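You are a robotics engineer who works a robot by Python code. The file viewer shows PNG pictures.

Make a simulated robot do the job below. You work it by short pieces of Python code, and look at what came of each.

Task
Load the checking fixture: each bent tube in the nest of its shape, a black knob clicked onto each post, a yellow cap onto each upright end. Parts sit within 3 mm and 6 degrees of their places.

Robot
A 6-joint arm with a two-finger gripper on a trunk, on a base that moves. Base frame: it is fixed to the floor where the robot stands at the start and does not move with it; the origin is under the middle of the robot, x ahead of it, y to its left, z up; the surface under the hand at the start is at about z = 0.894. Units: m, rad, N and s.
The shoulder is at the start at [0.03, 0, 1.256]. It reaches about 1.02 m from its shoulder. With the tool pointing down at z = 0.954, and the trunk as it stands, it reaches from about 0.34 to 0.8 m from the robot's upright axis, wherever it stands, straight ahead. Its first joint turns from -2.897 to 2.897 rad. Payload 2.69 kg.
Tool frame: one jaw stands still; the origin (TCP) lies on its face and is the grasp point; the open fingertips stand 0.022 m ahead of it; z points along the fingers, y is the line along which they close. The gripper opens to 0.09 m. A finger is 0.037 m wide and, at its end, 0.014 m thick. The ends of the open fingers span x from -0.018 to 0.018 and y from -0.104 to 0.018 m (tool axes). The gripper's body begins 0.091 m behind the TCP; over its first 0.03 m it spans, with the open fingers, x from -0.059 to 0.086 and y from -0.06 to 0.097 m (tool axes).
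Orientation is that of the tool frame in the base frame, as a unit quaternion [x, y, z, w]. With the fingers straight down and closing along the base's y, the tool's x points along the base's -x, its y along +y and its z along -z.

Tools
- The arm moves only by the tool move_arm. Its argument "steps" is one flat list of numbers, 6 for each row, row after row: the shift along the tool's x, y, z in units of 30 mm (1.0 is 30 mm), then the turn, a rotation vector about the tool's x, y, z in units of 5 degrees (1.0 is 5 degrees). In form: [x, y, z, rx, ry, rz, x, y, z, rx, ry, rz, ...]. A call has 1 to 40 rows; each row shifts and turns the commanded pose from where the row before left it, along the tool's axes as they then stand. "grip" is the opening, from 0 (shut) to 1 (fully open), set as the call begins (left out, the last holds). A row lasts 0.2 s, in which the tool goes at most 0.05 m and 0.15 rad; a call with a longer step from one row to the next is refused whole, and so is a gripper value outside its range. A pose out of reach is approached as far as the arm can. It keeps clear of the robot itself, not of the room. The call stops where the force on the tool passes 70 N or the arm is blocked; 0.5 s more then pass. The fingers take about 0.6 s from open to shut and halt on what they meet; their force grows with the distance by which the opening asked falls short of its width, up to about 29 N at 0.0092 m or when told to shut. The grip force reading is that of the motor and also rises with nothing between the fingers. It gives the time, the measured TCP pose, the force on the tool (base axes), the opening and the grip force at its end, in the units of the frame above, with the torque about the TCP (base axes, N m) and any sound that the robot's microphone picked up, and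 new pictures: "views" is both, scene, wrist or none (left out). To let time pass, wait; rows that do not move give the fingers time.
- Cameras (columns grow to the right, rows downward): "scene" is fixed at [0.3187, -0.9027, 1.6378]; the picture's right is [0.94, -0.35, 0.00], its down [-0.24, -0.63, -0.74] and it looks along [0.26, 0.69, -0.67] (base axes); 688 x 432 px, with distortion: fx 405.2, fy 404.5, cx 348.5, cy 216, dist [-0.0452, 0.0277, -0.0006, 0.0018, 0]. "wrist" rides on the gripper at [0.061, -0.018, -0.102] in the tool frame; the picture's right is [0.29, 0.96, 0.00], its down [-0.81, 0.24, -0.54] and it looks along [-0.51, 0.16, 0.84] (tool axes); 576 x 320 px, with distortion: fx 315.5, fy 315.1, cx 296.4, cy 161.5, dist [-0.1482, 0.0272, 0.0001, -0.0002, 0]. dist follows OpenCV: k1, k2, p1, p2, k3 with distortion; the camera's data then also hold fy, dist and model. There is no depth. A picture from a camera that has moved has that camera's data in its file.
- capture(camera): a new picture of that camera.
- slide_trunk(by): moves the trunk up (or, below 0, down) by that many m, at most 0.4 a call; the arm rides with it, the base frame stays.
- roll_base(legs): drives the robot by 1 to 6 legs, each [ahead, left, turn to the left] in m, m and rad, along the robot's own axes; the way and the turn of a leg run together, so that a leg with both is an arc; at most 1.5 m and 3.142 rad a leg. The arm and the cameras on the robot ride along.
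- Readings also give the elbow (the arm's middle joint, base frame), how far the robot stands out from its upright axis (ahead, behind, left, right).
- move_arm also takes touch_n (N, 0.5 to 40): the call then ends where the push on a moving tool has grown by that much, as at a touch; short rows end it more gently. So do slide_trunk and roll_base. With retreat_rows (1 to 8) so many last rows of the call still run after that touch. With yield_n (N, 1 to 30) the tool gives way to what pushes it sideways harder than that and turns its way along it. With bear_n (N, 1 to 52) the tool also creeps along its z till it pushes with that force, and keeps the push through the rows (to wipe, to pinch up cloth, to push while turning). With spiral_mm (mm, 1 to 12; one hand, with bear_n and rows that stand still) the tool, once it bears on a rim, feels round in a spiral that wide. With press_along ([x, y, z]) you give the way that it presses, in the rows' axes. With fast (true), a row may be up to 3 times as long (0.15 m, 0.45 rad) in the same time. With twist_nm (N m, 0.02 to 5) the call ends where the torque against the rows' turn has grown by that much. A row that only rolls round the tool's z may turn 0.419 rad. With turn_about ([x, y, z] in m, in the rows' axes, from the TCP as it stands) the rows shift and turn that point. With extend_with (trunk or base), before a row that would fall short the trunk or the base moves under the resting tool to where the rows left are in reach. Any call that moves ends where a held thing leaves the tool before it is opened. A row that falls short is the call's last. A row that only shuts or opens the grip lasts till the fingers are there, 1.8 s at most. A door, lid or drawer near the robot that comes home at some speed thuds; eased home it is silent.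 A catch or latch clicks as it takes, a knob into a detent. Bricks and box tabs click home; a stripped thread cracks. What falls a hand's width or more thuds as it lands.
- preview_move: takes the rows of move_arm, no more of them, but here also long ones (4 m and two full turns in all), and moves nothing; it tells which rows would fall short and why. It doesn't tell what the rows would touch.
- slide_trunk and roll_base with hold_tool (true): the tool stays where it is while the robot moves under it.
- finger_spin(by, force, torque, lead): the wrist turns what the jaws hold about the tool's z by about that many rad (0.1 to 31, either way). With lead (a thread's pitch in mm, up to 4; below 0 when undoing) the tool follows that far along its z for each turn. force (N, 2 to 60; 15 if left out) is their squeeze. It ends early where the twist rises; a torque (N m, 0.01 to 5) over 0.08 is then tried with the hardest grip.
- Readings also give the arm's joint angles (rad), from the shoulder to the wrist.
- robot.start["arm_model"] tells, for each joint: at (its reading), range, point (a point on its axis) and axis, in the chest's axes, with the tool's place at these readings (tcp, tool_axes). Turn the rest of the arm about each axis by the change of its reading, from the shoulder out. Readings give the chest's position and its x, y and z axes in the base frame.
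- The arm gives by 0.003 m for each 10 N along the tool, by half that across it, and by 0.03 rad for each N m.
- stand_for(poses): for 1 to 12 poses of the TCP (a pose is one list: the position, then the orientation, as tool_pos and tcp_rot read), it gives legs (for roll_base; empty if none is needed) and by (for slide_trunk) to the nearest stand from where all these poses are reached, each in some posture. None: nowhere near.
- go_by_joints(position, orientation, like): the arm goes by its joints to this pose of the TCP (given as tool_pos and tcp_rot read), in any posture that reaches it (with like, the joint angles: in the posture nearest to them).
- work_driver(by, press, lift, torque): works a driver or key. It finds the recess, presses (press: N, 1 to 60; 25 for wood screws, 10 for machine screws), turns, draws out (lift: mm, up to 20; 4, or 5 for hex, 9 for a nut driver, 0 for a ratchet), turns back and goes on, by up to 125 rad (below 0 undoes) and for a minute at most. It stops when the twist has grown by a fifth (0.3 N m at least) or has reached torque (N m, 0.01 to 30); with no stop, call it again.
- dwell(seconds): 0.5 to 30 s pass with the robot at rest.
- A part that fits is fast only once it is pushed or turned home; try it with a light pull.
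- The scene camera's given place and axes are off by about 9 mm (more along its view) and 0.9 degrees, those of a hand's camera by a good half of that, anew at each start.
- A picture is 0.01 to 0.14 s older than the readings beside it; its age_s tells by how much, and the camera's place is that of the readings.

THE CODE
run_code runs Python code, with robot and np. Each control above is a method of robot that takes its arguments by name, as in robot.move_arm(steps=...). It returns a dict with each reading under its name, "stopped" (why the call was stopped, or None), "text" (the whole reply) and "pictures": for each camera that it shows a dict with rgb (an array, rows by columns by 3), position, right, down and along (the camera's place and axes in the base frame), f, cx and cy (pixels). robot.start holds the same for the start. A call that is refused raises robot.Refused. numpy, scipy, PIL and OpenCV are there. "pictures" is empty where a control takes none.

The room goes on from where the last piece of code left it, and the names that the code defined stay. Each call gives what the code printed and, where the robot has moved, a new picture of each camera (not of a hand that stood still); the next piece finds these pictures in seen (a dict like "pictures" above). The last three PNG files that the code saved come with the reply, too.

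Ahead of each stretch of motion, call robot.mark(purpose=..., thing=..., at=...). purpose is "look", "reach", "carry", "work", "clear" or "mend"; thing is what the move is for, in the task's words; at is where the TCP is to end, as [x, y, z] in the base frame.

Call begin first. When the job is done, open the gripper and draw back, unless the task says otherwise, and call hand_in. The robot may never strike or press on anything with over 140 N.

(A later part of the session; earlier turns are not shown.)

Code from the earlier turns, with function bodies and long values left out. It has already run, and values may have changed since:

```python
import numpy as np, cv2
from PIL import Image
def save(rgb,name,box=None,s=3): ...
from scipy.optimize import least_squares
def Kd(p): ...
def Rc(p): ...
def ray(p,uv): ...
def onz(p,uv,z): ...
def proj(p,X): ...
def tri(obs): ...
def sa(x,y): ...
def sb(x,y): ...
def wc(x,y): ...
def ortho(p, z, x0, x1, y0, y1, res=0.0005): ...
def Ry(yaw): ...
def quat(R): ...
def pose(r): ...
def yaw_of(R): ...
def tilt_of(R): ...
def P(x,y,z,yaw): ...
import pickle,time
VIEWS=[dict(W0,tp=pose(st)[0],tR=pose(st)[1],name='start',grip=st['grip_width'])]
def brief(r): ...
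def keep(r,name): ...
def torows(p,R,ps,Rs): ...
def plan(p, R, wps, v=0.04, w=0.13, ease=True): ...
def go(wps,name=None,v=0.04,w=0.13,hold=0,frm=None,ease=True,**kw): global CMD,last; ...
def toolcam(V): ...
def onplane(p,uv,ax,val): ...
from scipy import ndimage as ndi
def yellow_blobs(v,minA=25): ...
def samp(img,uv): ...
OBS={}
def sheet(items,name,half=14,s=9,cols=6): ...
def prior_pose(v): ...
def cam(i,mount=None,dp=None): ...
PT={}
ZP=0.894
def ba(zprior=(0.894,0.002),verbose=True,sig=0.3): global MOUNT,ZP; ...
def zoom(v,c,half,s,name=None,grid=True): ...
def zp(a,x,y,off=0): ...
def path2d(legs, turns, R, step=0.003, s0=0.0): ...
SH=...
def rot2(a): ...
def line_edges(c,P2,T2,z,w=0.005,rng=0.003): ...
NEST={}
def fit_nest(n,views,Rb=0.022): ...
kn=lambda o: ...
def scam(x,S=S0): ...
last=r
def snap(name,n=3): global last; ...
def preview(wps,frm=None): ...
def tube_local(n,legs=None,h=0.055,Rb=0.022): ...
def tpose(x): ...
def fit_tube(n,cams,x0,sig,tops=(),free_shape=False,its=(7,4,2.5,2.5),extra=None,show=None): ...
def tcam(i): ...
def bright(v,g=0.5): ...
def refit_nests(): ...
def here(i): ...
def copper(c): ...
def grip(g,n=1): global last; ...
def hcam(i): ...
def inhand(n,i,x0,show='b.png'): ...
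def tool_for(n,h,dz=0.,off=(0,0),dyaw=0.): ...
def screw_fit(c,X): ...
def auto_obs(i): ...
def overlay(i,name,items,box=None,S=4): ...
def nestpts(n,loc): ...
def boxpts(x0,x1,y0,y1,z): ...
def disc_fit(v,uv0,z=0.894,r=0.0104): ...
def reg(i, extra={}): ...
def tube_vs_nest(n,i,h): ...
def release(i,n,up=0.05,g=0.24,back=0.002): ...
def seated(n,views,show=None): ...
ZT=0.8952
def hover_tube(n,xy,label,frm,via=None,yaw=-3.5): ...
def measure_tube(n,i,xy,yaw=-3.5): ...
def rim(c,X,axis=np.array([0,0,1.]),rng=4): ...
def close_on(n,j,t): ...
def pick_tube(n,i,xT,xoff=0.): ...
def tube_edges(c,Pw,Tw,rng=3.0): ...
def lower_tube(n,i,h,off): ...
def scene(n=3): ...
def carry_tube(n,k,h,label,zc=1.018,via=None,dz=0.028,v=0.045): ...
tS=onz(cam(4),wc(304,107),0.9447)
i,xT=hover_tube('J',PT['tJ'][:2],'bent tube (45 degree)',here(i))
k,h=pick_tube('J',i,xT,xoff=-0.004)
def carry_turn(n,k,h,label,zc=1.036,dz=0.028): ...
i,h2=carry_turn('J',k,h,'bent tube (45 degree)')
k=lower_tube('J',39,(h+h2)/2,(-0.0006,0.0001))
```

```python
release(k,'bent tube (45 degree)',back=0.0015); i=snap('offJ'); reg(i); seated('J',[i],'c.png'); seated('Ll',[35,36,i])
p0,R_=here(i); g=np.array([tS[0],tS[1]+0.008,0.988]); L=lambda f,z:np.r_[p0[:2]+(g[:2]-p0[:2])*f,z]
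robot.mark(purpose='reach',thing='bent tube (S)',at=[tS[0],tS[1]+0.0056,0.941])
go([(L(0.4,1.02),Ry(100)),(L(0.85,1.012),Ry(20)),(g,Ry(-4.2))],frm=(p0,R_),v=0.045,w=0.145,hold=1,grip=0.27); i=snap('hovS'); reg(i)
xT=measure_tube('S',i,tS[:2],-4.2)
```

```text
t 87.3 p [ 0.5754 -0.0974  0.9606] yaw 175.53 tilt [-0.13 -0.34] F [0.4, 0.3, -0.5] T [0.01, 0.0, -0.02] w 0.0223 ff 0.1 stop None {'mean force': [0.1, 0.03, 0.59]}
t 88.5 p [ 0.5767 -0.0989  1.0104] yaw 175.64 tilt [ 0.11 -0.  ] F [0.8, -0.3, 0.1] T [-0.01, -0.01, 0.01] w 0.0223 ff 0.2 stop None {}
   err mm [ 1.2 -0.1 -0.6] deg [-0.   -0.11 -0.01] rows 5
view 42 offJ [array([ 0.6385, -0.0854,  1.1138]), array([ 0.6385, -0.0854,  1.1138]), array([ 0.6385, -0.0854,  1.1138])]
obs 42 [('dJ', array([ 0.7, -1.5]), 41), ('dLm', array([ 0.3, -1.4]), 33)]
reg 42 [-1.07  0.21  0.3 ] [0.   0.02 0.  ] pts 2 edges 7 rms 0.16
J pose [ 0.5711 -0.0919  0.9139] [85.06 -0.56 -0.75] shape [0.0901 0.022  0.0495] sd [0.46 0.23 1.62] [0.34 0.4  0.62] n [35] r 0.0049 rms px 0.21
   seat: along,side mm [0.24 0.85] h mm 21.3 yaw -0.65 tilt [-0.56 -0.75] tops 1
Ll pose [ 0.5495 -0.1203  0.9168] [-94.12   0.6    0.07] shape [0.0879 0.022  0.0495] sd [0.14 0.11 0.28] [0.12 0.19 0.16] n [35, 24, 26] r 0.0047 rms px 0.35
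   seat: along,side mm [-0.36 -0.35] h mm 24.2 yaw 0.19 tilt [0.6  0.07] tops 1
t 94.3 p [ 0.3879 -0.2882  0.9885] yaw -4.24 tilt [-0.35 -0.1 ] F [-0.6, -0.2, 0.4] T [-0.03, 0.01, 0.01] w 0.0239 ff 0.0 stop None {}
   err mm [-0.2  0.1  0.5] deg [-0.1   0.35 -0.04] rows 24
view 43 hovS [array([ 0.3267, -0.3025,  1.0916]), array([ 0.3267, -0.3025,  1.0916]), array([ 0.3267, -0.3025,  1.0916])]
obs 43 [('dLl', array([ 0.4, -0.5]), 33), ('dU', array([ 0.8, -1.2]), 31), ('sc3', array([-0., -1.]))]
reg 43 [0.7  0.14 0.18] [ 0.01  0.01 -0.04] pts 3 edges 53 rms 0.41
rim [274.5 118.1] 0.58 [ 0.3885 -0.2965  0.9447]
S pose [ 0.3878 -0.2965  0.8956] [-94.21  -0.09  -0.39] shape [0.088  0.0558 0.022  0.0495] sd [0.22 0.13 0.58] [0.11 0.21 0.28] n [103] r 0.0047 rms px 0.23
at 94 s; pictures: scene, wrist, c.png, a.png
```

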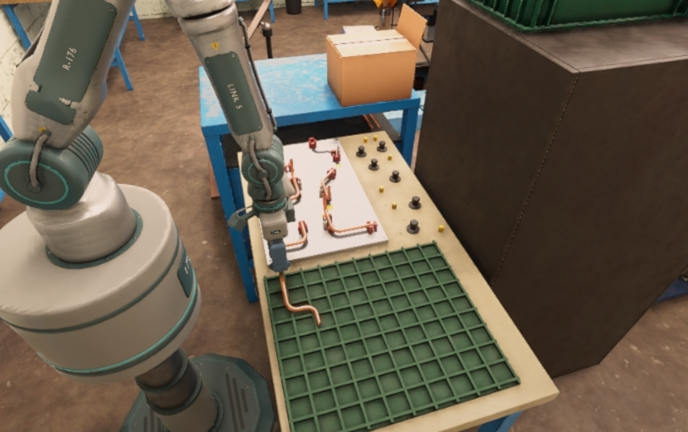

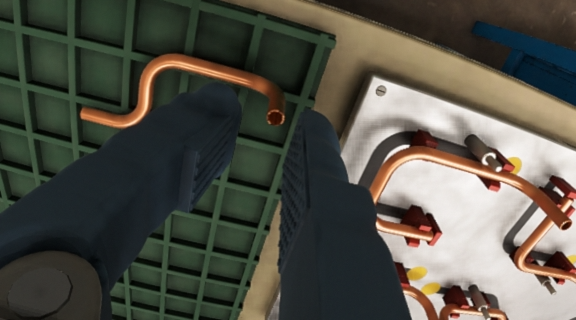

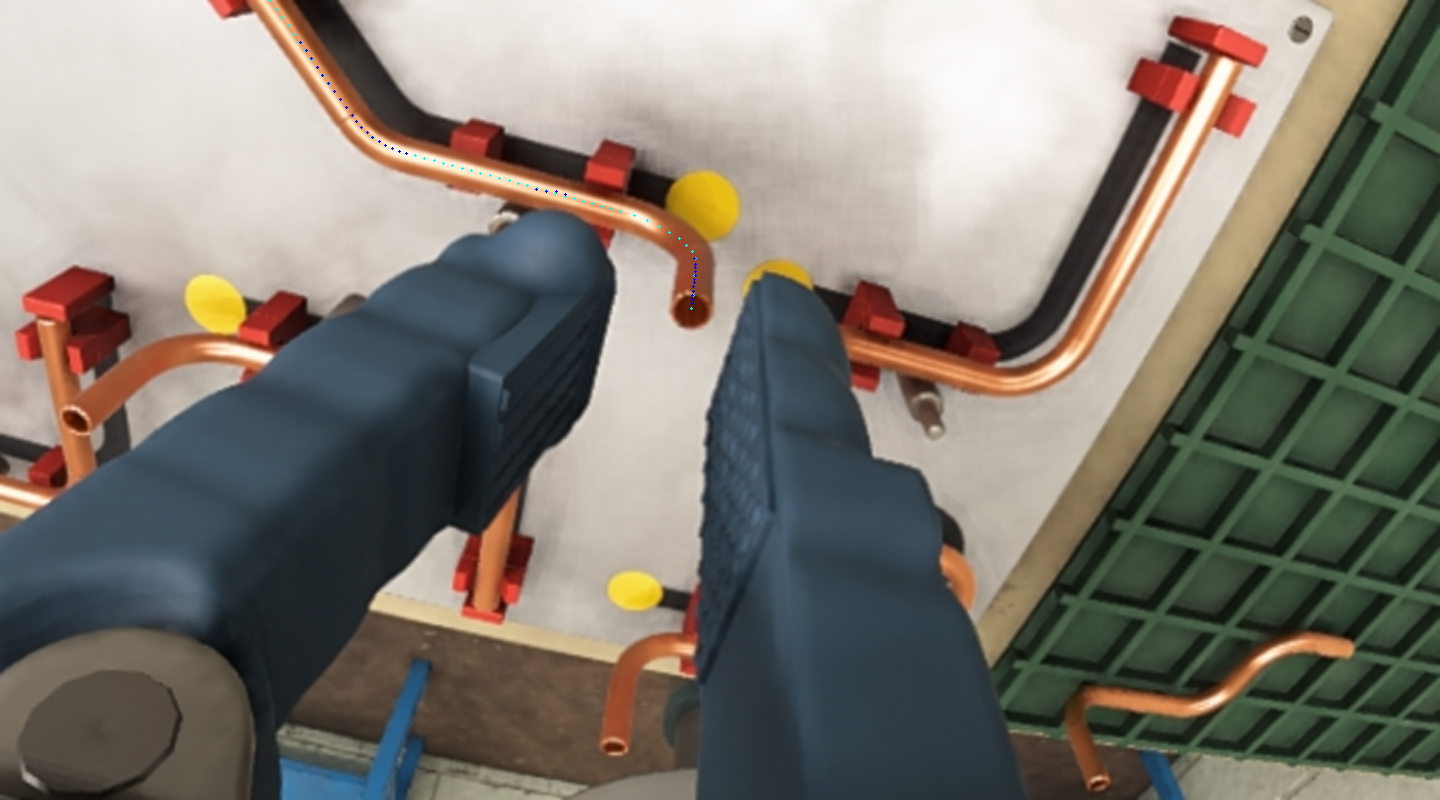

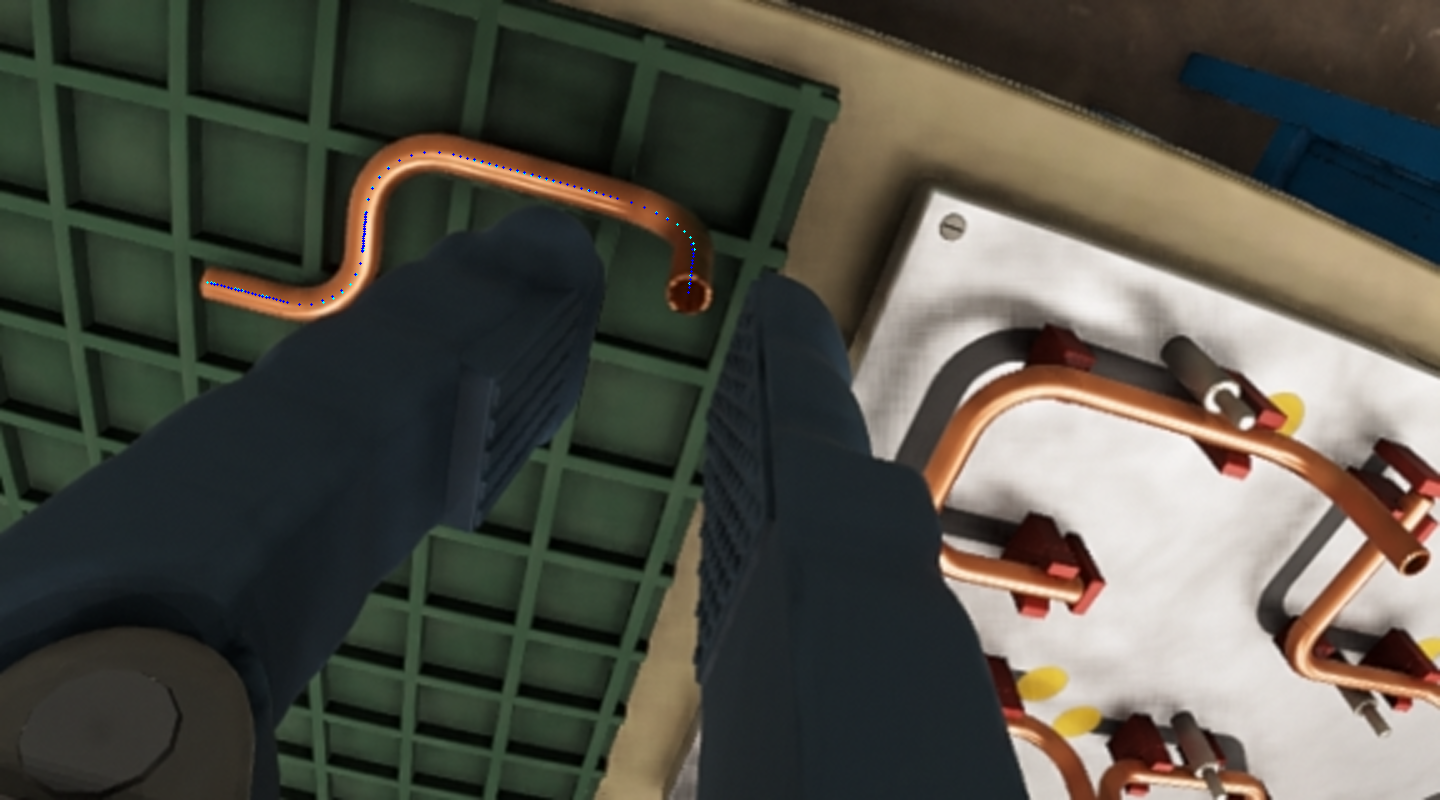

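```python
k,h=pick_tube('S',i,xT)
assert abs(h[3]+90)<2 and abs(h[4])<2.5 and abs(h[5])<2.5 and 0.007<last['grip_width']<0.01
i,h2=carry_turn('S',k,h,'bent tube (S)')
```

```text
t 95.7 p [ 0.3887 -0.2922  0.9403] yaw -4.36 tilt [0.24 0.22] F [1.1, 0.4, 0.9] T [-0.01, -0.02, -0.01] w 0.0239 ff 0.1 stop None {}
   err mm [ 0.5 -1.3 -0.8] deg [ 0.22 -0.24 -0.15] rows 6
view 44 atS [array([ 0.3262, -0.3045,  1.0422]), array([ 0.3262, -0.3045,  1.0422]), array([ 0.3262, -0.3045,  1.0422])]
S pose [ 0.388  -0.2966  0.8952] [-94.37  -0.14   0.14] shape [0.088  0.0558 0.022  0.0495] sd [0.27 0.15 0.5 ] [0.14 0.22 0.28] n [57] r 0.0047 rms px 0.15
tube in hand frame [-0.0004 -0.0054 -0.0449]
t 96.5 p [ 0.389  -0.2922  0.9403] yaw -4.36 tilt [0.12 0.22] F [0.4, 0.1, -0.1] T [0.02, -0.02, 0.01] w 0.0078 ff 28.6 stop None {'mean force': [-0.14, 0.08, 0.14]}
view 45 grS [array([ 0.3265, -0.3046,  1.0423]), array([ 0.3265, -0.3046,  1.0423]), array([ 0.3265, -0.3046,  1.0423])]
S pose [-0.001  -0.0047 -0.045 ] [-89.87  -0.82  -0.63] shape [0.088  0.0558 0.022  0.0495] sd [0.24 0.16 0.52] [0.16 0.26 0.37] n [77] r 0.0048 rms px 0.16
   rim [278.9 167.9] 0.15 pinch pt [-0.0008 -0.0043 -0.02  ] top [-0.0005 -0.004   0.0045]
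every row is in reach
t 102.9 p [0.6565 0.0809 0.9882] yaw 175.87 tilt [-0.49 -0.9 ] F [0.8, 0.6, -0.6] T [-0.02, -0.01, 0.0] w 0.0078 ff 28.4 stop None {}
   err mm [-3.   3.   1.5] deg [-0.12 -0.19  0.24] rows 26
view 46 ovS [array([0.7204, 0.0944, 1.0904]), array([0.7204, 0.0944, 1.0904]), array([0.7204, 0.0944, 1.0904])]
obs 46 [('dS', array([ 0.5, -1.9]), 59)]
reg 46 [-1.37  0.   -0.01] [ 0.03 -0.02  0.03] pts 1 edges 41 rms 0.20
S pose [-0.0014 -0.0046 -0.0444] [-89.69  -0.67  -1.44] shape [0.088  0.0558 0.022  0.0495] sd [0.28 0.25 0.69] [0.2  0.37 0.5 ] n [35] r 0.0047 rms px 0.24
   rim [278.5 169.2] 0.80 pinch pt [-0.0008 -0.0044 -0.0194] top [-0.0002 -0.0041  0.005 ]
tube vs nest: along,side mm [1.83 3.44] dz mm 30.2 yaw 0.41 pitch,roll [ 0.11 -1.02]
at 103 s; pictures: scene, wrist, b.png
```

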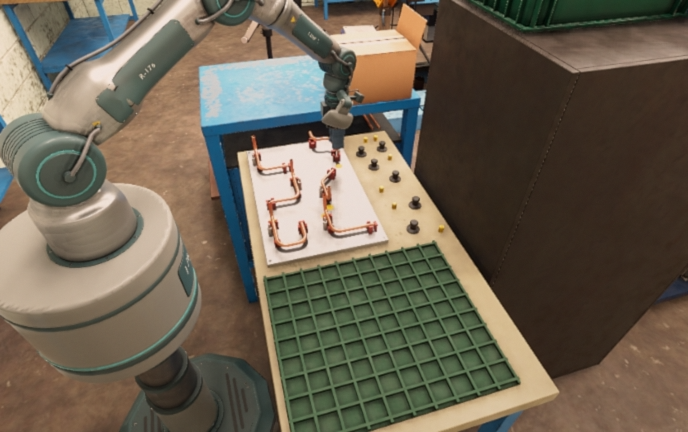

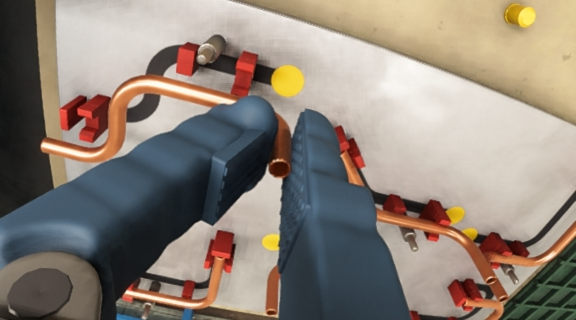

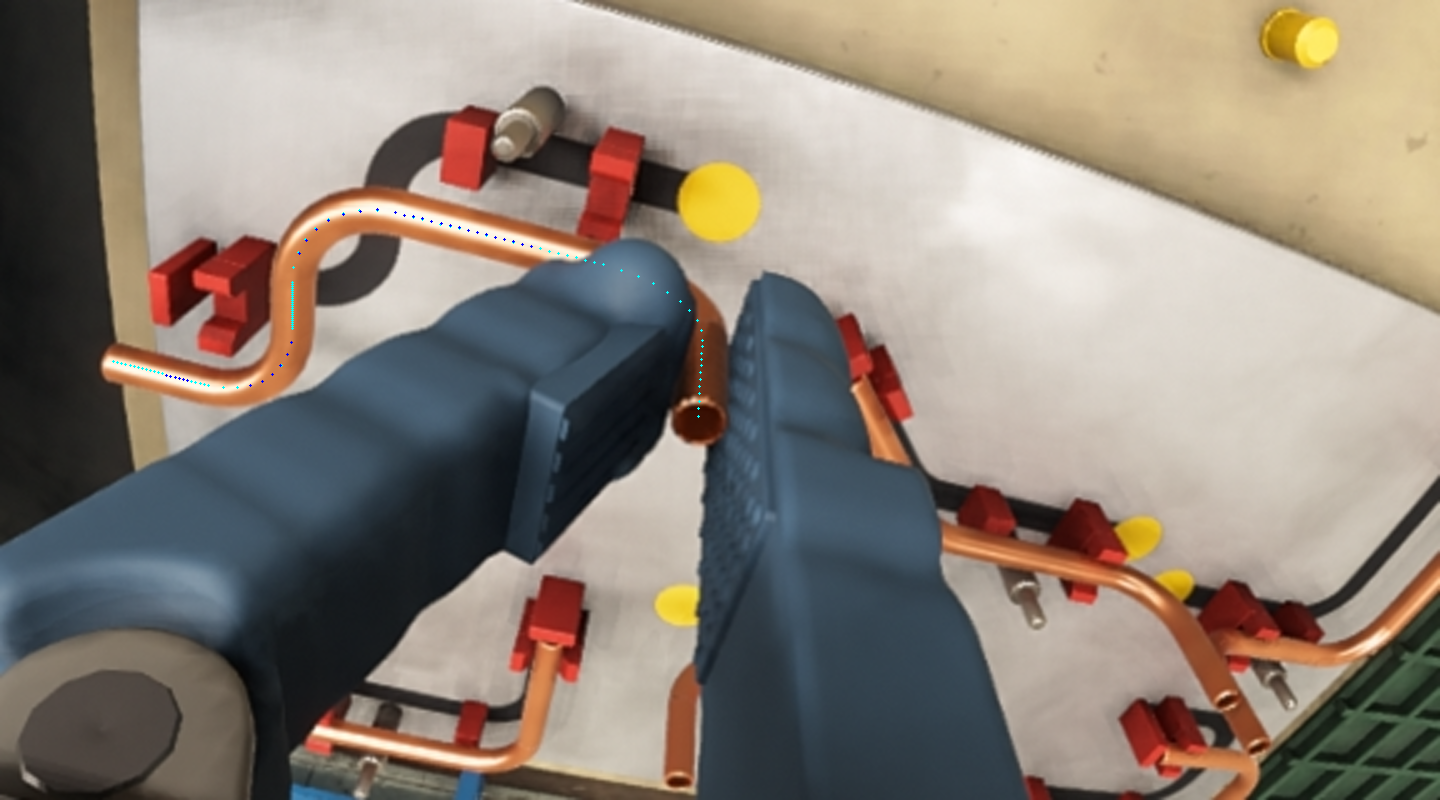

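```python
man={(46,'pS'):wc(503,150),(46,'pJ'):wc(1038,621),(46,'pLl'):wc(1291,703),(42,'pLl'):wc(936,430),(35,'pLl'):wc(512,134),(35,'pJ'):wc(977,347),(35,'pLm'):wc(1222,237),(35,'pS'):wc(1250,674),(36,'pLl'):wc(1318,231),(43,'pU'):wc(1247,423),(28,'pU'):wc(511,150),(13,'pLs'):wc(518,143),(39,'pLl'):wc(961,477),(32,'pLl'):wc(497,166),(32,'pJ'):wc(1010,393),(32,'pLm'):wc(1281,271),(25,'pU'):wc(490,167),(10,'pLs'):wc(489,154)}
sheet([(f'{i} {n}',VIEWS[i],uv) for (i,n),uv in man.items()],'a.png',half=10,s=12)
t1,a1=zoom(VIEWS[39],(180,73),22,14);t2,a2=zoom(VIEWS[35],(393,140),22,14); t3,a3=zoom(VIEWS[46],(187,58),22,14);t4,a4=zoom(VIEWS[10],(166,291),22,14)
print(a1,a2,a3,a4); Image.fromarray(np.vstack([np.hstack([t1,t2]),np.hstack([t3,t4])])).save('b.png')
```

```text
(158, 51, 14) (371, 118, 14) (165, 36, 14) (144, 269, 14)
at 103 s; pictures: a.png, b.png
```

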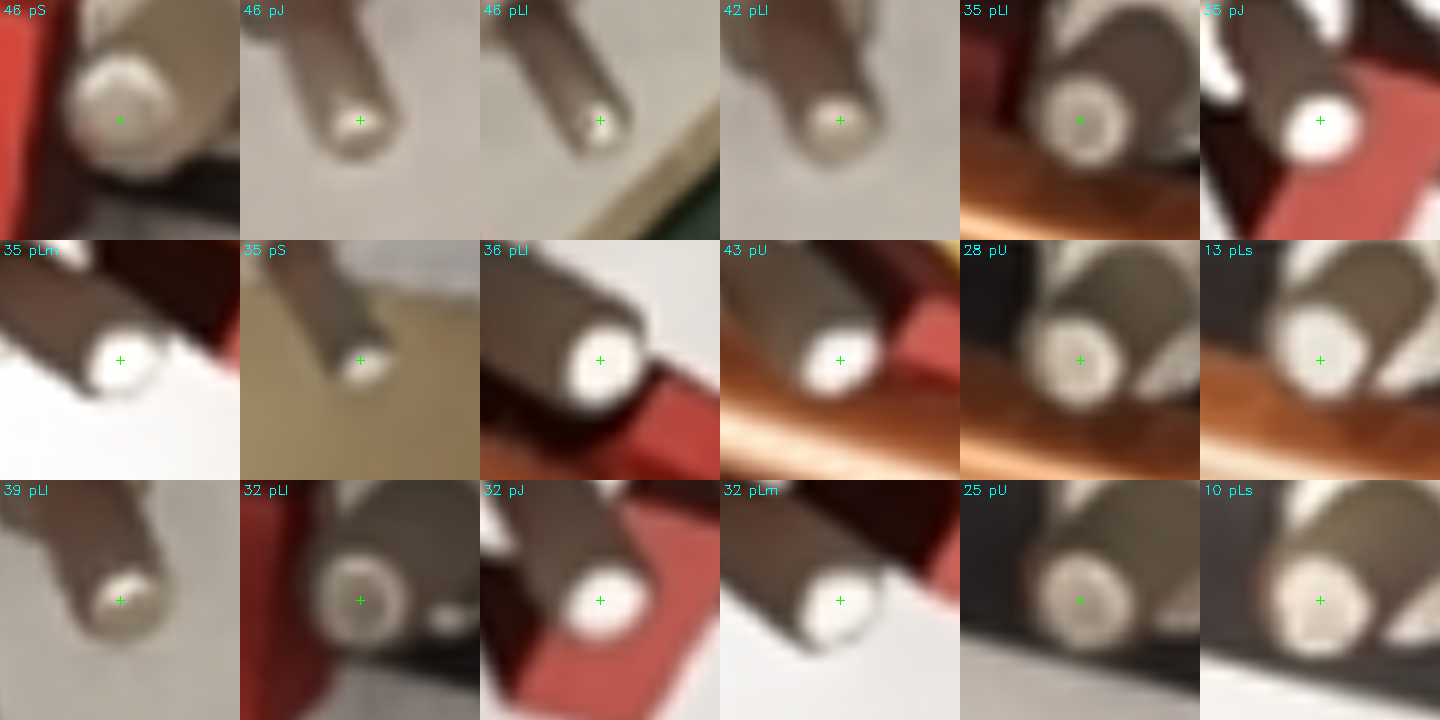

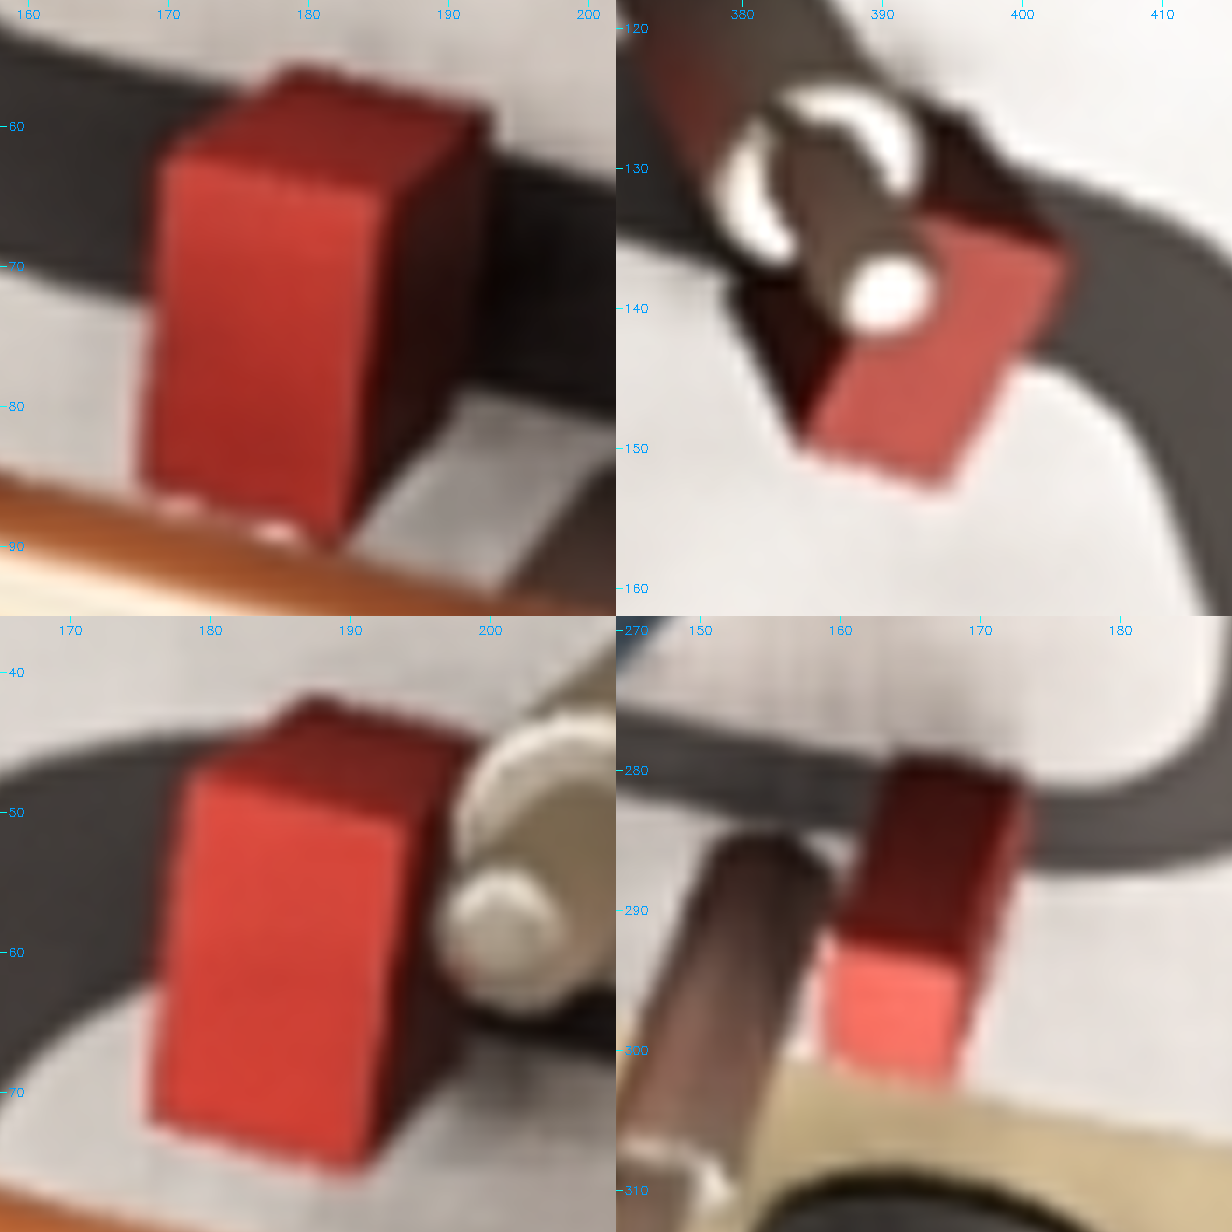

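```python
adj={(46,'pS'):(1,-10),(46,'pJ'):(-2,7),(46,'pLl'):(0,7),(42,'pLl'):(-5,10),(35,'pLl'):(4,2),(35,'pJ'):(1,9),(35,'pLm'):(4,4),(35,'pS'):(5,5),(36,'pLl'):(5,6),(43,'pU'):(1,3),(28,'pU'):(-4,3),(13,'pLs'):(1,-7),(39,'pLl'):(4,4),(32,'pLl'):(-3,2),(32,'pJ'):(6,3),(32,'pLm'):(0,9),(25,'pU'):(4,2),(10,'pLs'):(0,6)}
for kk,uv in man.items(): OBS[kk]=np.array(uv)+np.array(adj[kk])/12
for kk in [(21,'tU')]: OBS.pop(kk,None)
t0=time.time(); ba(verbose=False); print(time.time()-t0)
for n in SH:
    SH[n]['legs']=list(NEST[n][3:-1])+[SH[n]['legs'][-1]]; fit_nest(n,[0,1,2,3,4,5,10,17,25,32,39,46])
def cen(ps): return np.mean(ps,0)
X,e=tri([(cam(39),zp(a1,*cen([(163,157),(385,195),(343,545),(136,485)]))),(cam(35),zp(a2,*cen([(1075,257),(945,492),(803,448),(925,212)]),616))]); print('J rest h',(X[2]-ZP)*1e3,e)
X,e=tri([(cam(46),zp(a3,*cen([(190,772-616),(412,820-616),(365,1178-616),(145,1125-616)]))),(cam(10),zp(a4,*cen([(835,945-616),(965,962-616),(953,1092-616),(820,1070-616)]),616))]); print('S rest h',(X[2]-ZP)*1e3,e)
for n,vs in {'Ls':[13,17,20,25,42,46],'Lm':[20,25,32,35,42,46],'U':[28,43,42],'Ll':[35,36,39,42,46],'J':[42,46]}.items(): seated(n,vs)
for n in SH: print(n,'post local',rot2(NEST[n][2]).T@(PT['p'+n][:2]-NEST[n][:2]),PT['p'+n])
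```

```text
mount mm [ 6.22  0.4  -6.5 ] +- [0.21 0.19 2.22] deg [-0.27  0.77 -0.06] +- [0.03 0.05 0.03] zplate 0.8917 +- 0.0022 post 0.9327
rms px 0.10 {}
7.202828645706177
Ls [  0.4308   0.2246 -94.3281   0.11     0.0222] n 127 w 0.0116 rms 0.18
Lm [  0.5089   0.063  -94.2293   0.1098   0.0223] n 102 w 0.0116 rms 0.09
Ll [  0.5503  -0.1205 -94.25     0.0883   0.0218] n 138 w 0.0116 rms 0.43
U [  0.4118  -0.0951 -94.1851   0.1152   0.0696   0.0221] n 61 w 0.0116 rms 0.11
S [ 0.6609  0.0816 85.7419  0.0882  0.0559  0.0222] n 280 w 0.0112 rms 0.14
J [ 0.5723 -0.0923 85.707   0.0901  0.0239] n 122 w 0.0115 rms 0.14
J rest h 17.609530244829806 [array([-0.2,  0. ]), array([-0.2, -0. ])]
S rest h 17.471206513051452 [array([-0.3, -0.1]), array([-0.2, -0.1])]
Ls pose [0.4299 0.2233 0.9137] [-93.42  -0.15  -0.78] shape [0.11   0.022  0.0495] sd [0.13 0.1  0.31] [0.15 0.21 0.26] n [43, 21, 21, 1, 2, 17] r 0.0050 rms px 0.31
   seat: along,side mm [ 1.35 -0.71] h mm 22.0 yaw 0.91 tilt [-0.15 -0.78] tops 1
Lm pose [0.5091 0.0624 0.9149] [-94.45   0.4   -0.08] shape [0.1098 0.022  0.0495] sd [0.12 0.1  0.17] [0.13 0.14 0.26] n [34, 26, 10, 17, 6, 15] r 0.0048 rms px 0.63
   seat: along,side mm [0.63 0.24] h mm 23.1 yaw -0.22 tilt [ 0.4  -0.08] tops 3
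U pose [ 0.4114 -0.0952  0.9144] [-94.     0.35  -0.09] shape [0.1152 0.0696 0.022  0.0495] sd [0.17 0.08 0.28] [0.13 0.15 0.26] n [62, 43, 6] r 0.0049 rms px 0.27
   seat: along,side mm [ 0.12 -0.39] h mm 22.7 yaw 0.19 tilt [ 0.35 -0.09] tops 1
Ll pose [ 0.55   -0.1202  0.9159] [-94.03   0.63   0.13] shape [0.0883 0.022  0.0495] sd [0.1  0.09 0.21] [0.1  0.15 0.12] n [36, 24, 27, 25, 18] r 0.0047 rms px 0.40
   seat: along,side mm [-0.3  -0.24] h mm 24.2 yaw 0.22 tilt [0.63 0.13] tops 2
J pose [ 0.5722 -0.0921  0.9157] [84.75 -0.19  0.23] shape [0.0901 0.022  0.0495] sd [0.32 0.19 0.68] [0.24 0.29 0.37] n [34, 6] r 0.0048 rms px 0.26
   seat: along,side mm [0.14 0.19] h mm 24.0 yaw -0.96 tilt [-0.19  0.23] tops 2
Ls post local [ 0.0499 -0.0118] [0.4152 0.1758 0.9327]
Lm post local [0.0497 0.0121] [0.5174 0.0125 0.9327]
Ll post local [ 0.0498 -0.0119] [ 0.5347 -0.1693  0.9328]
U post local [ 0.0497 -0.0118] [ 0.3963 -0.1438  0.9327]
S post local [ 0.0502 -0.012 ] [0.6766 0.1308 0.9327]
J post local [0.0504 0.0117] [ 0.5644 -0.0412  0.9327]
at 103 s; pictures: none, as the robot has not moved
```

```python
reg(46); dzg=ZP-0.8926; ZT+=dzg
h=inhand('S',45,h+[-0.0004,0.0002,-0.0008,0,0,0],show=None); h2=inhand('S',46,h,show=None); hS=0.65*h+0.35*h2; tube_vs_nest('S',46,hS)
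k=lower_tube('S',46,hS,(-0.0004,0.0))
```

```text
obs 46 [('dS', array([0.1, 0. ]), 59)]
reg 46 [-0.17 -0.09  0.09] [ 0.07 -0.02  0.02] pts 4 edges 41 rms 0.68
S pose [-0.0006 -0.0044 -0.0458] [-89.81  -0.69  -0.64] shape [0.0882 0.0559 0.022  0.0495] sd [0.25 0.16 0.53] [0.16 0.26 0.36] n [78] r 0.0048 rms px 0.18
   rim [278.9 167.8] 0.14 pinch pt [-0.0003 -0.0041 -0.0208] top [-0.     -0.0038  0.0037]
S pose [-0.0009 -0.0043 -0.0453] [-89.7   -0.55  -1.38] shape [0.0882 0.0559 0.022  0.0495] sd [0.28 0.24 0.67] [0.2  0.37 0.5 ] n [35] r 0.0047 rms px 0.26
   rim [278.6 169.2] 0.79 pinch pt [-0.0003 -0.0041 -0.0203] top [ 0.0003 -0.0039  0.0042]
tube vs nest: along,side mm [1.81 3.63] dz mm 30.0 yaw 0.34 pitch,roll [ 0.1  -0.47]
t 104.0 p [0.6604 0.0761 0.9722] yaw 175.87 tilt [-1.06 -0.76] F [-0.3, -0.3, -0.8] T [-0.05, 0.0, 0.01] w 0.0078 ff 29.1 stop None {}
   err mm [-0.3 -1.2 -0.7] deg [-0.18  0.12  0.36] rows 5
view 47 nearS [array([0.7259, 0.092 , 1.0748]), array([0.7259, 0.092 , 1.0748]), array([0.7259, 0.092 , 1.0748])]
obs 47 [('dS', array([1.4, 0.5]), 43)]
reg 47 [ 0.03  0.88 -0.14] [ 0.   -0.04  0.03] pts 1 edges 48 rms 0.15
tube vs nest: along,side mm [-0.41 -0.52] dz mm 14.3 yaw 0.36 pitch,roll [0.11 0.07]
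t 106.0 p [0.6601 0.0773 0.9598] yaw 175.30 tilt [-0.93 -0.42] F [1.0, 0.3, -0.7] T [-0.03, 0.01, 0.01] w 0.0078 ff 29.1 stop stopped in row 7: the force on the tool changed by as much as was asked; the commanded pose now lies on the row's line, as far along as the tool got {}
   err mm [-0.6 -0.   3.4] deg [ 0.15 -0.01 -0.22] rows 7
view 48 inS [array([0.7233, 0.0932, 1.0612]), array([0.7233, 0.0932, 1.0612]), array([0.7233, 0.0932, 1.0612])]
obs 48 [('dS', array([ 0.5, -0.1]), 32)]
reg 48 [0.01 0.29 0.08] [-0.07 -0.02  0.03] pts 1 edges 29 rms 0.29
S pose [ 0.0008 -0.0037 -0.0454] [-90.83   0.24   0.53] shape [0.0882 0.0559 0.022  0.0495] sd [0.46 0.22 0.69] [0.3  0.35 0.56] n [34] r 0.0049 rms px 0.14
   rim [278.5 168.9] 0.80 pinch pt [ 0.0005 -0.0038 -0.0204] top [ 0.0003 -0.0039  0.0041]
tube vs nest: along,side mm [0.16 2.36] dz mm 1.7 yaw -1.24 pitch,roll [0.79 1.43]
at 106 s; pictures: scene, wrist, a.png
```

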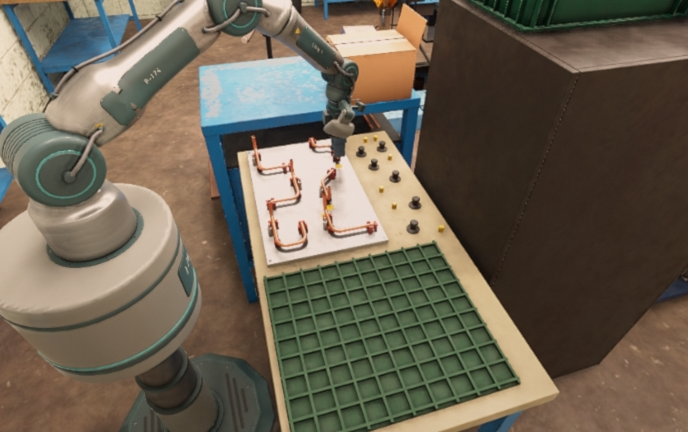

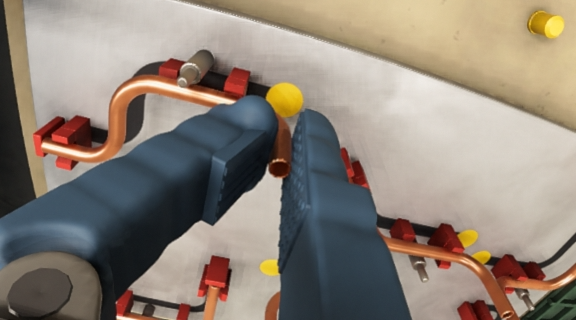

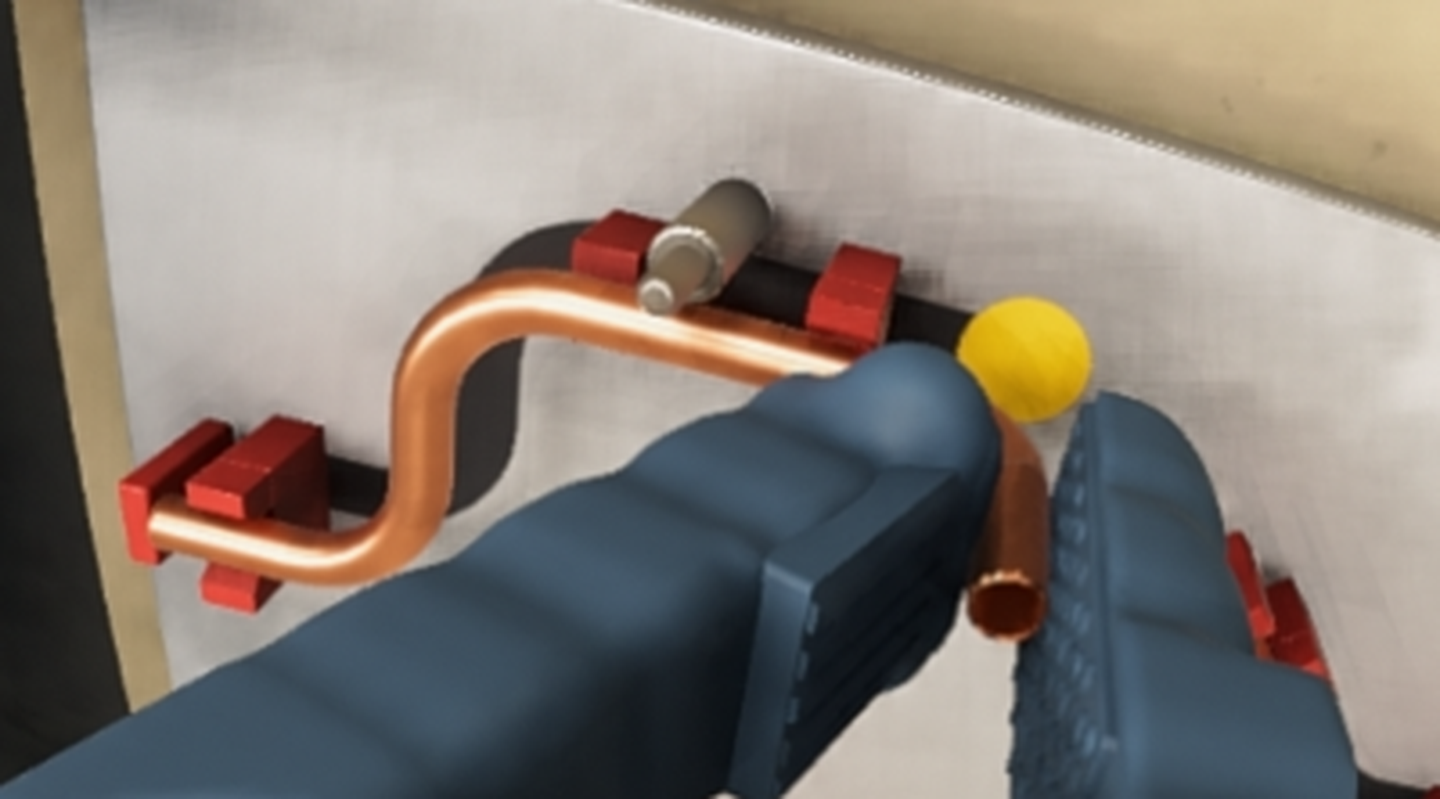

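```python
release(k,'bent tube (S)',back=0.0015); i=snap('offS'); reg(i); seated('S',[i],'c.png'); iS=i
items=[('21 k5',bright(VIEWS[21],.55),wc(1052,638)),('24 c',VIEWS[24],wc(1101,680)),('22 k',bright(VIEWS[22],.55),wc(1243,693)),('4 k6',bright(VIEWS[4],.55),wc(1262,477)),('35 k5',bright(VIEWS[35],.55),wc(532,705)),('35 c',VIEWS[35],wc(568,620)),('48 c',VIEWS[48],(546,25)),('21 k4',bright(VIEWS[21],.55),wc(1296,665))]
sheet(items,'a.png',half=24,s=8,cols=4)
```

```text
t 106.7 p [0.6605 0.0768 0.9597] yaw 175.30 tilt [-1.05 -0.42] F [0.6, 0.4, -0.4] T [-0.02, 0.04, 0.02] w 0.022 ff 0.2 stop None {'mean force': [0.13, -0.08, 0.06]}
t 108.3 p [0.6608 0.0757 1.0099] yaw 175.41 tilt [-0.24 -0.22] F [-0.4, -1.2, 1.0] T [0.0, -0.02, -0.03] w 0.022 ff 0.2 stop None {}
   err mm [ 1.1 -1.3  0.1] deg [-0.22  0.24  0.09] rows 5
view 49 offS [array([0.7235, 0.09  , 1.1125]), array([0.7235, 0.09  , 1.1125]), array([0.7235, 0.09  , 1.1125])]
obs 49 [('dS', array([1.1, 0.6]), 42)]
reg 49 [0.09 0.66 0.26] [ 0.01 -0.14  0.06] pts 1 edges 54 rms 0.22
S pose [0.6595 0.0827 0.9113] [85.22 -0.73 -0.93] shape [0.0882 0.0559 0.022  0.0495] sd [0.51 0.26 1.17] [0.33 0.46 0.56] n [52] r 0.0049 rms px 0.27
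   seat: along,side mm [1.03 1.5 ] h mm 19.6 yaw -0.52 tilt [-0.73 -0.93] tops 1
at 108 s; pictures: scene, wrist, c.png, a.png
```

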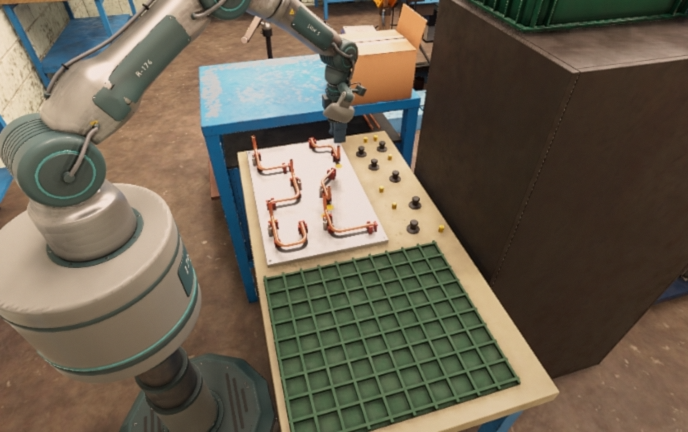

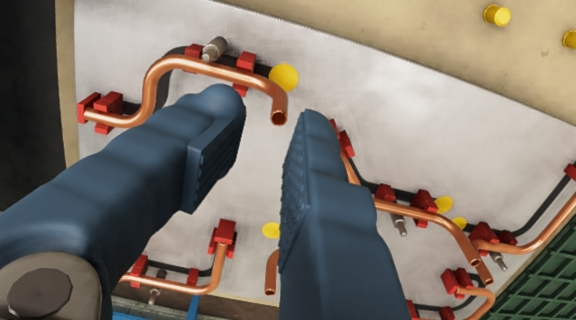

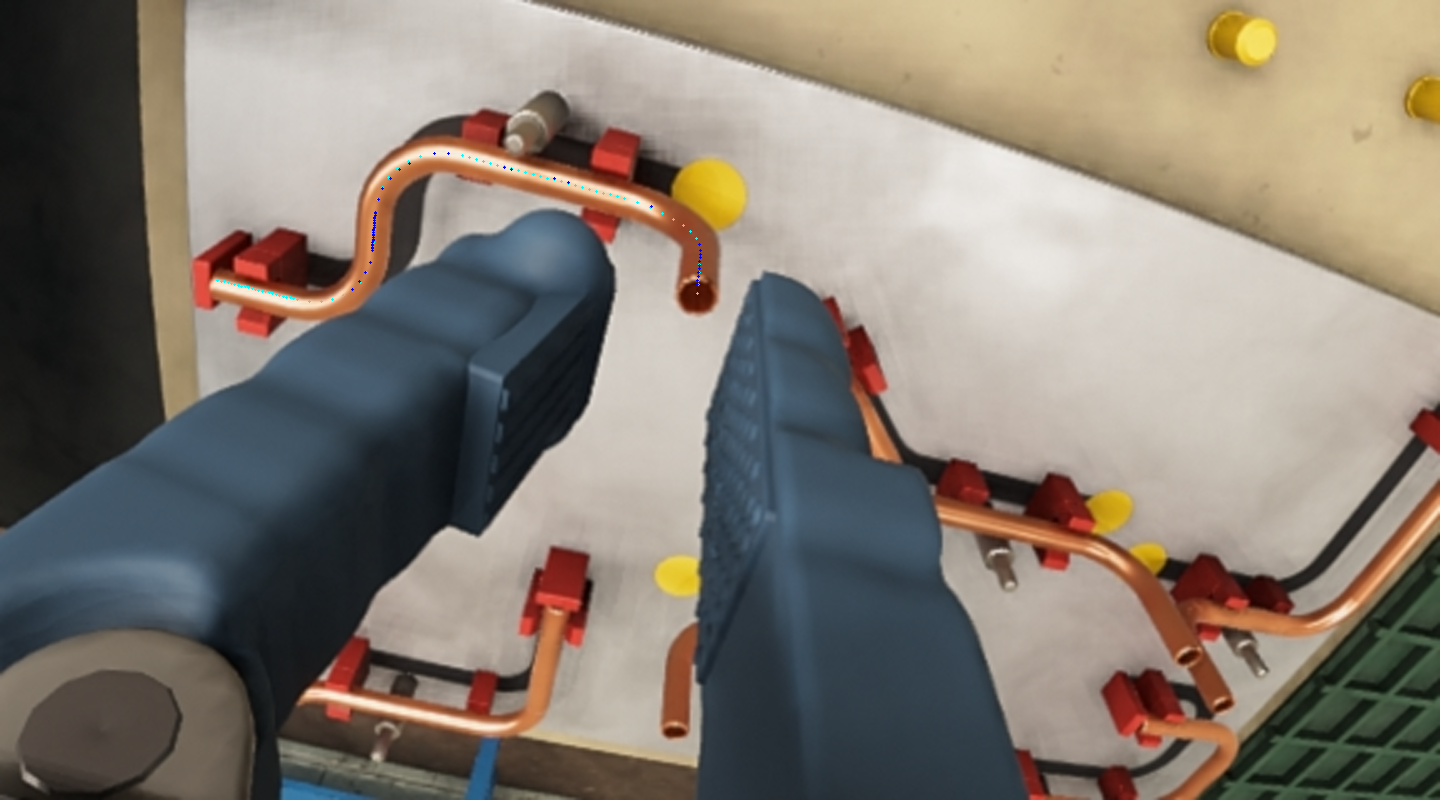

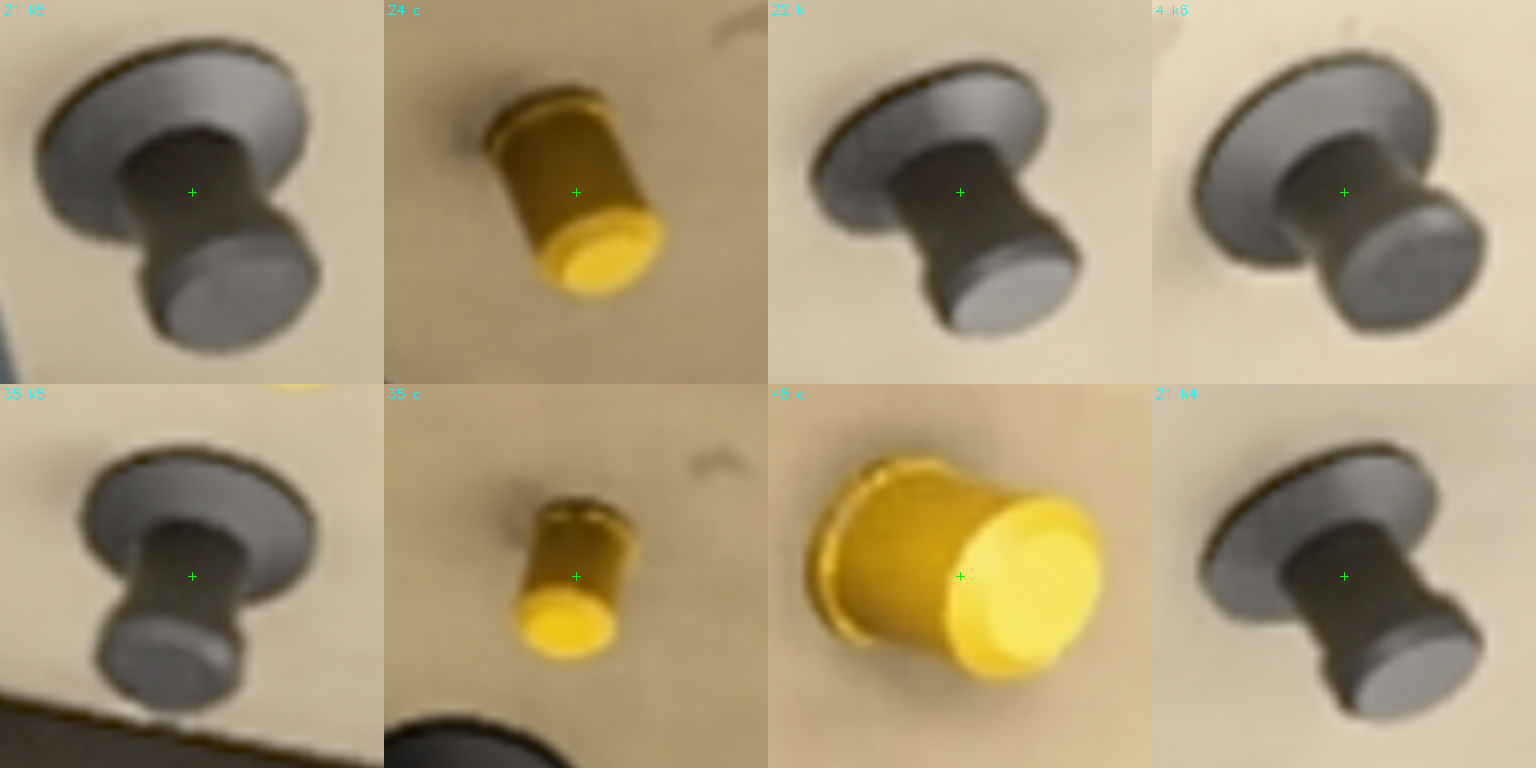

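```python
TH=np.linspace(0,2*np.pi,40,endpoint=False)
def sor_sd(c,o,prof,box,Rm=np.eye(3)):
    # signed distance (px, <0 inside) to the outline of a solid of revolution
    xs,ys=np.meshgrid(np.arange(box[0],box[2]),np.arange(box[1],box[3])); Q=np.c_[xs.ravel(),ys.ravel()].astype(float)
    rings=[proj(c,o+np.c_[r*np.cos(TH),r*np.sin(TH),np.full(len(TH),z)]@Rm.T) for r,z in prof]
    D=np.full(len(Q),1e9)
    for a,b in zip(rings[:-1],rings[1:]):
        pts=np.r_[a,b]; idx=cv2.convexHull(pts.astype(np.float32),returnPoints=False).ravel(); Hh=pts[idx]
        e=np.roll(Hh,-1,0)-Hh; ln=np.linalg.norm(e,axis=1); ok=ln>1e-6; nrm=np.c_[e[:,1],-e[:,0]][ok]/ln[ok,None]; Hh=Hh[ok]
        if ((Hh.mean(0)-Hh)*nrm).sum(1).mean()>0: nrm=-nrm
        D=np.minimum(D,(Q@nrm.T-(Hh*nrm).sum(1)).max(1))
    return D.reshape(xs.shape)
def kprof(s): return [(s[0],0),(s[0],s[1]),(s[2],s[3]),(s[2],s[4]),(s[5],s[6]),(s[5],s[7]),(s[8],s[9])]
def cprof(s): return [(s[0],0),(s[0],s[1]),(s[2],s[1]+0.0003),(s[3],s[4]),(s[5],s[6])]
def alpha(c,box,kind,D):
    a=c['rgb'][box[1]:box[3],box[0]:box[2]].astype(float)
    if kind=='k': q=a[...,0]
    else: q=a[...,2]/(a[...,0]+5)*200
    ins=D<-1.5; out=(D>1.5)&(D<6)
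    def loc(m): return ndi.gaussian_filter(q*m,2.5)/(ndi.gaussian_filter(m*1.,2.5)+1e-9)
    beige=(a[...,0]>90)&(a[...,0]>a[...,2]*1.1)&(a[...,2]>0.5*a[...,0])&(a[...,1]<a[...,0])
    fg,bg=loc(ins),loc(out); good=ndi.gaussian_filter((out&~beige)*1.,2.0)<0.02
    return np.clip((bg-q)/(bg-fg+1e-6),-.2,1.2),(np.abs(D)<3)&good&(bg-fg>30)
from scipy.special import ndtr
def fit_sor(kind,obs,P0,zt,s0,ssig,zsig=0.002,its=3,show=None,pv=0.3):
    names=list(P0); pf=kprof if kind=='k' else cprof; ns=len(s0)
    x0=np.r_[s0,zt,np.ravel([P0[n][:2] for n in names]),np.zeros(2*len(obs))]; x=x0.copy(); nb=ns+1+2*len(names)
    sg=np.r_[ssig,zsig,[0.005]*(2*len(names)),[pv]*(2*len(obs))]; cs=[cam(i) for i,_ in obs]
    def camk(x,k): return dict(cs[k],cx=cs[k]['cx']+x[nb+2*k],cy=cs[k]['cy']+x[nb+2*k+1])
    org=lambda x,n:np.r_[x[ns+1+2*names.index(n):ns+3+2*names.index(n)],x[ns]]
    for it in range(its):
        dat=[]
        for k,(i,n) in enumerate(obs):
            c=camk(x,k); o=org(x,n); pr=pf(x[:ns]); U=np.concatenate([proj(c,o+np.c_[r*np.cos(TH),r*np.sin(TH),np.full(40,z)]) for r,z in pr])
            box=(max(0,int(U[:,0].min())-7),max(0,int(U[:,1].min())-7),min(576,int(U[:,0].max())+8),min(320,int(U[:,1].max())+8))
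            D=sor_sd(c,o,pr,box); A,M=alpha(c,box,kind,D); dat.append((box,A,M))
        def f(x):
            r=[(ndtr(-sor_sd(camk(x,k),org(x,n),pf(x[:ns]),dat[k][0])/0.75)-dat[k][1])[dat[k][2]]/0.25 for k,(i,n) in enumerate(obs)]
            return np.concatenate(r+[(x-x0)/sg])
        sc=np.r_[[1e-3]*nb,[1.]*(2*len(obs))]
        s=least_squares(lambda y:f(x+y*sc),np.zeros(len(x)),diff_step=None,jac=lambda y:(lambda f0:np.stack([(f(x+(y+0.02*np.eye(len(x))[j])*sc)-f0)/0.02 for j in range(len(x))],1))(f(x+y*sc)),loss='soft_l1',max_nfev=5); x=x+s.x*sc
    print('shape mm',(x[:ns]*1e3).round(2),'table z %.4f'%x[ns],{n:org(x,n)[:2].round(4) for n in names},'npx',[int(d[2].sum()) for d in dat],'rms %.2f'%(s.fun[:-len(x)].std()*.25))
    if show:
        tiles=[]
        for k,(i,n) in enumerate(obs):
            c=camk(x,k); o=org(x,n); u=proj(c,o+[0,0,0.012]); t,a=zoom(bright(c,.6),u,30,6,grid=False)
            for r,z in pf(x[:ns]):
                for q in proj(c,o+np.c_[r*np.cos(TH),r*np.sin(TH),np.full(40,z)]): cv2.circle(t,tuple(np.round((q-a[:2])*6).astype(int)),1,(0,255,0),-1)
            tiles.append(t)
        while len(tiles)%4: tiles.append(0*tiles[0])
        Image.fromarray(np.vstack([np.hstack(tiles[i:i+4]) for i in range(0,len(tiles),4)])).save(show)
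    return x[:ns],x[ns],{n:org(x,n)[:2] for n in names}
K={'k1':kn([(0,wc(534,477)),(1,wc(666,710)),(2,wc(1131,669))]),'k2':kn([(0,wc(526,560)),(2,wc(1157,742))]),'k3':kn([(0,wc(409,459)),(1,wc(526,712)),(35,wc(1135,737))]),'k4':kn([(0,wc(293,474)),(1,wc(404,739)),(3,wc(1358,566)),(21,wc(1316,693))]),'k5':PT['k5'],'k6':PT['k6']}
print(K)
t0=time.time()
KS,ZTAB,KP=fit_sor('k',[(21,'k5'),(22,'k5'),(35,'k5'),(4,'k6'),(5,'k6'),(21,'k4'),(0,'k4'),(3,'k4')],{n:K[n] for n in('k4','k5','k6')},ZP-0.018,np.array([16,1.5,7.3,4,20,9,22,26.5,7.5,28.5])*1e-3,np.array([2,.7,2,1,2,2,2,2,1,3])*1e-3,show='a.png'); print(time.time()-t0)
```

```text
{'k1': array([0.758 , 0.1368, 0.9021]), 'k2': array([0.8296, 0.142 , 0.9046]), 'k3': array([0.705 , 0.0748, 0.955 ]), 'k4': array([ 0.8058, -0.0218,  0.9021]), 'k5': array([ 0.8081, -0.1514,  0.9028]), 'k6': array([ 0.7587, -0.2362,  0.9023])}
shape mm [17.94  2.96  8.71  4.   20.02 10.7  21.29 26.24  8.88 28.08] table z 0.8773 {'k4': array([ 0.8064, -0.0218]), 'k5': array([ 0.8071, -0.1516]), 'k6': array([ 0.7577, -0.2363])} npx [768, 303, 562, 717, 679, 711, 443, 646] rms 0.08
16.18358325958252
at 108 s; pictures: a.png
```

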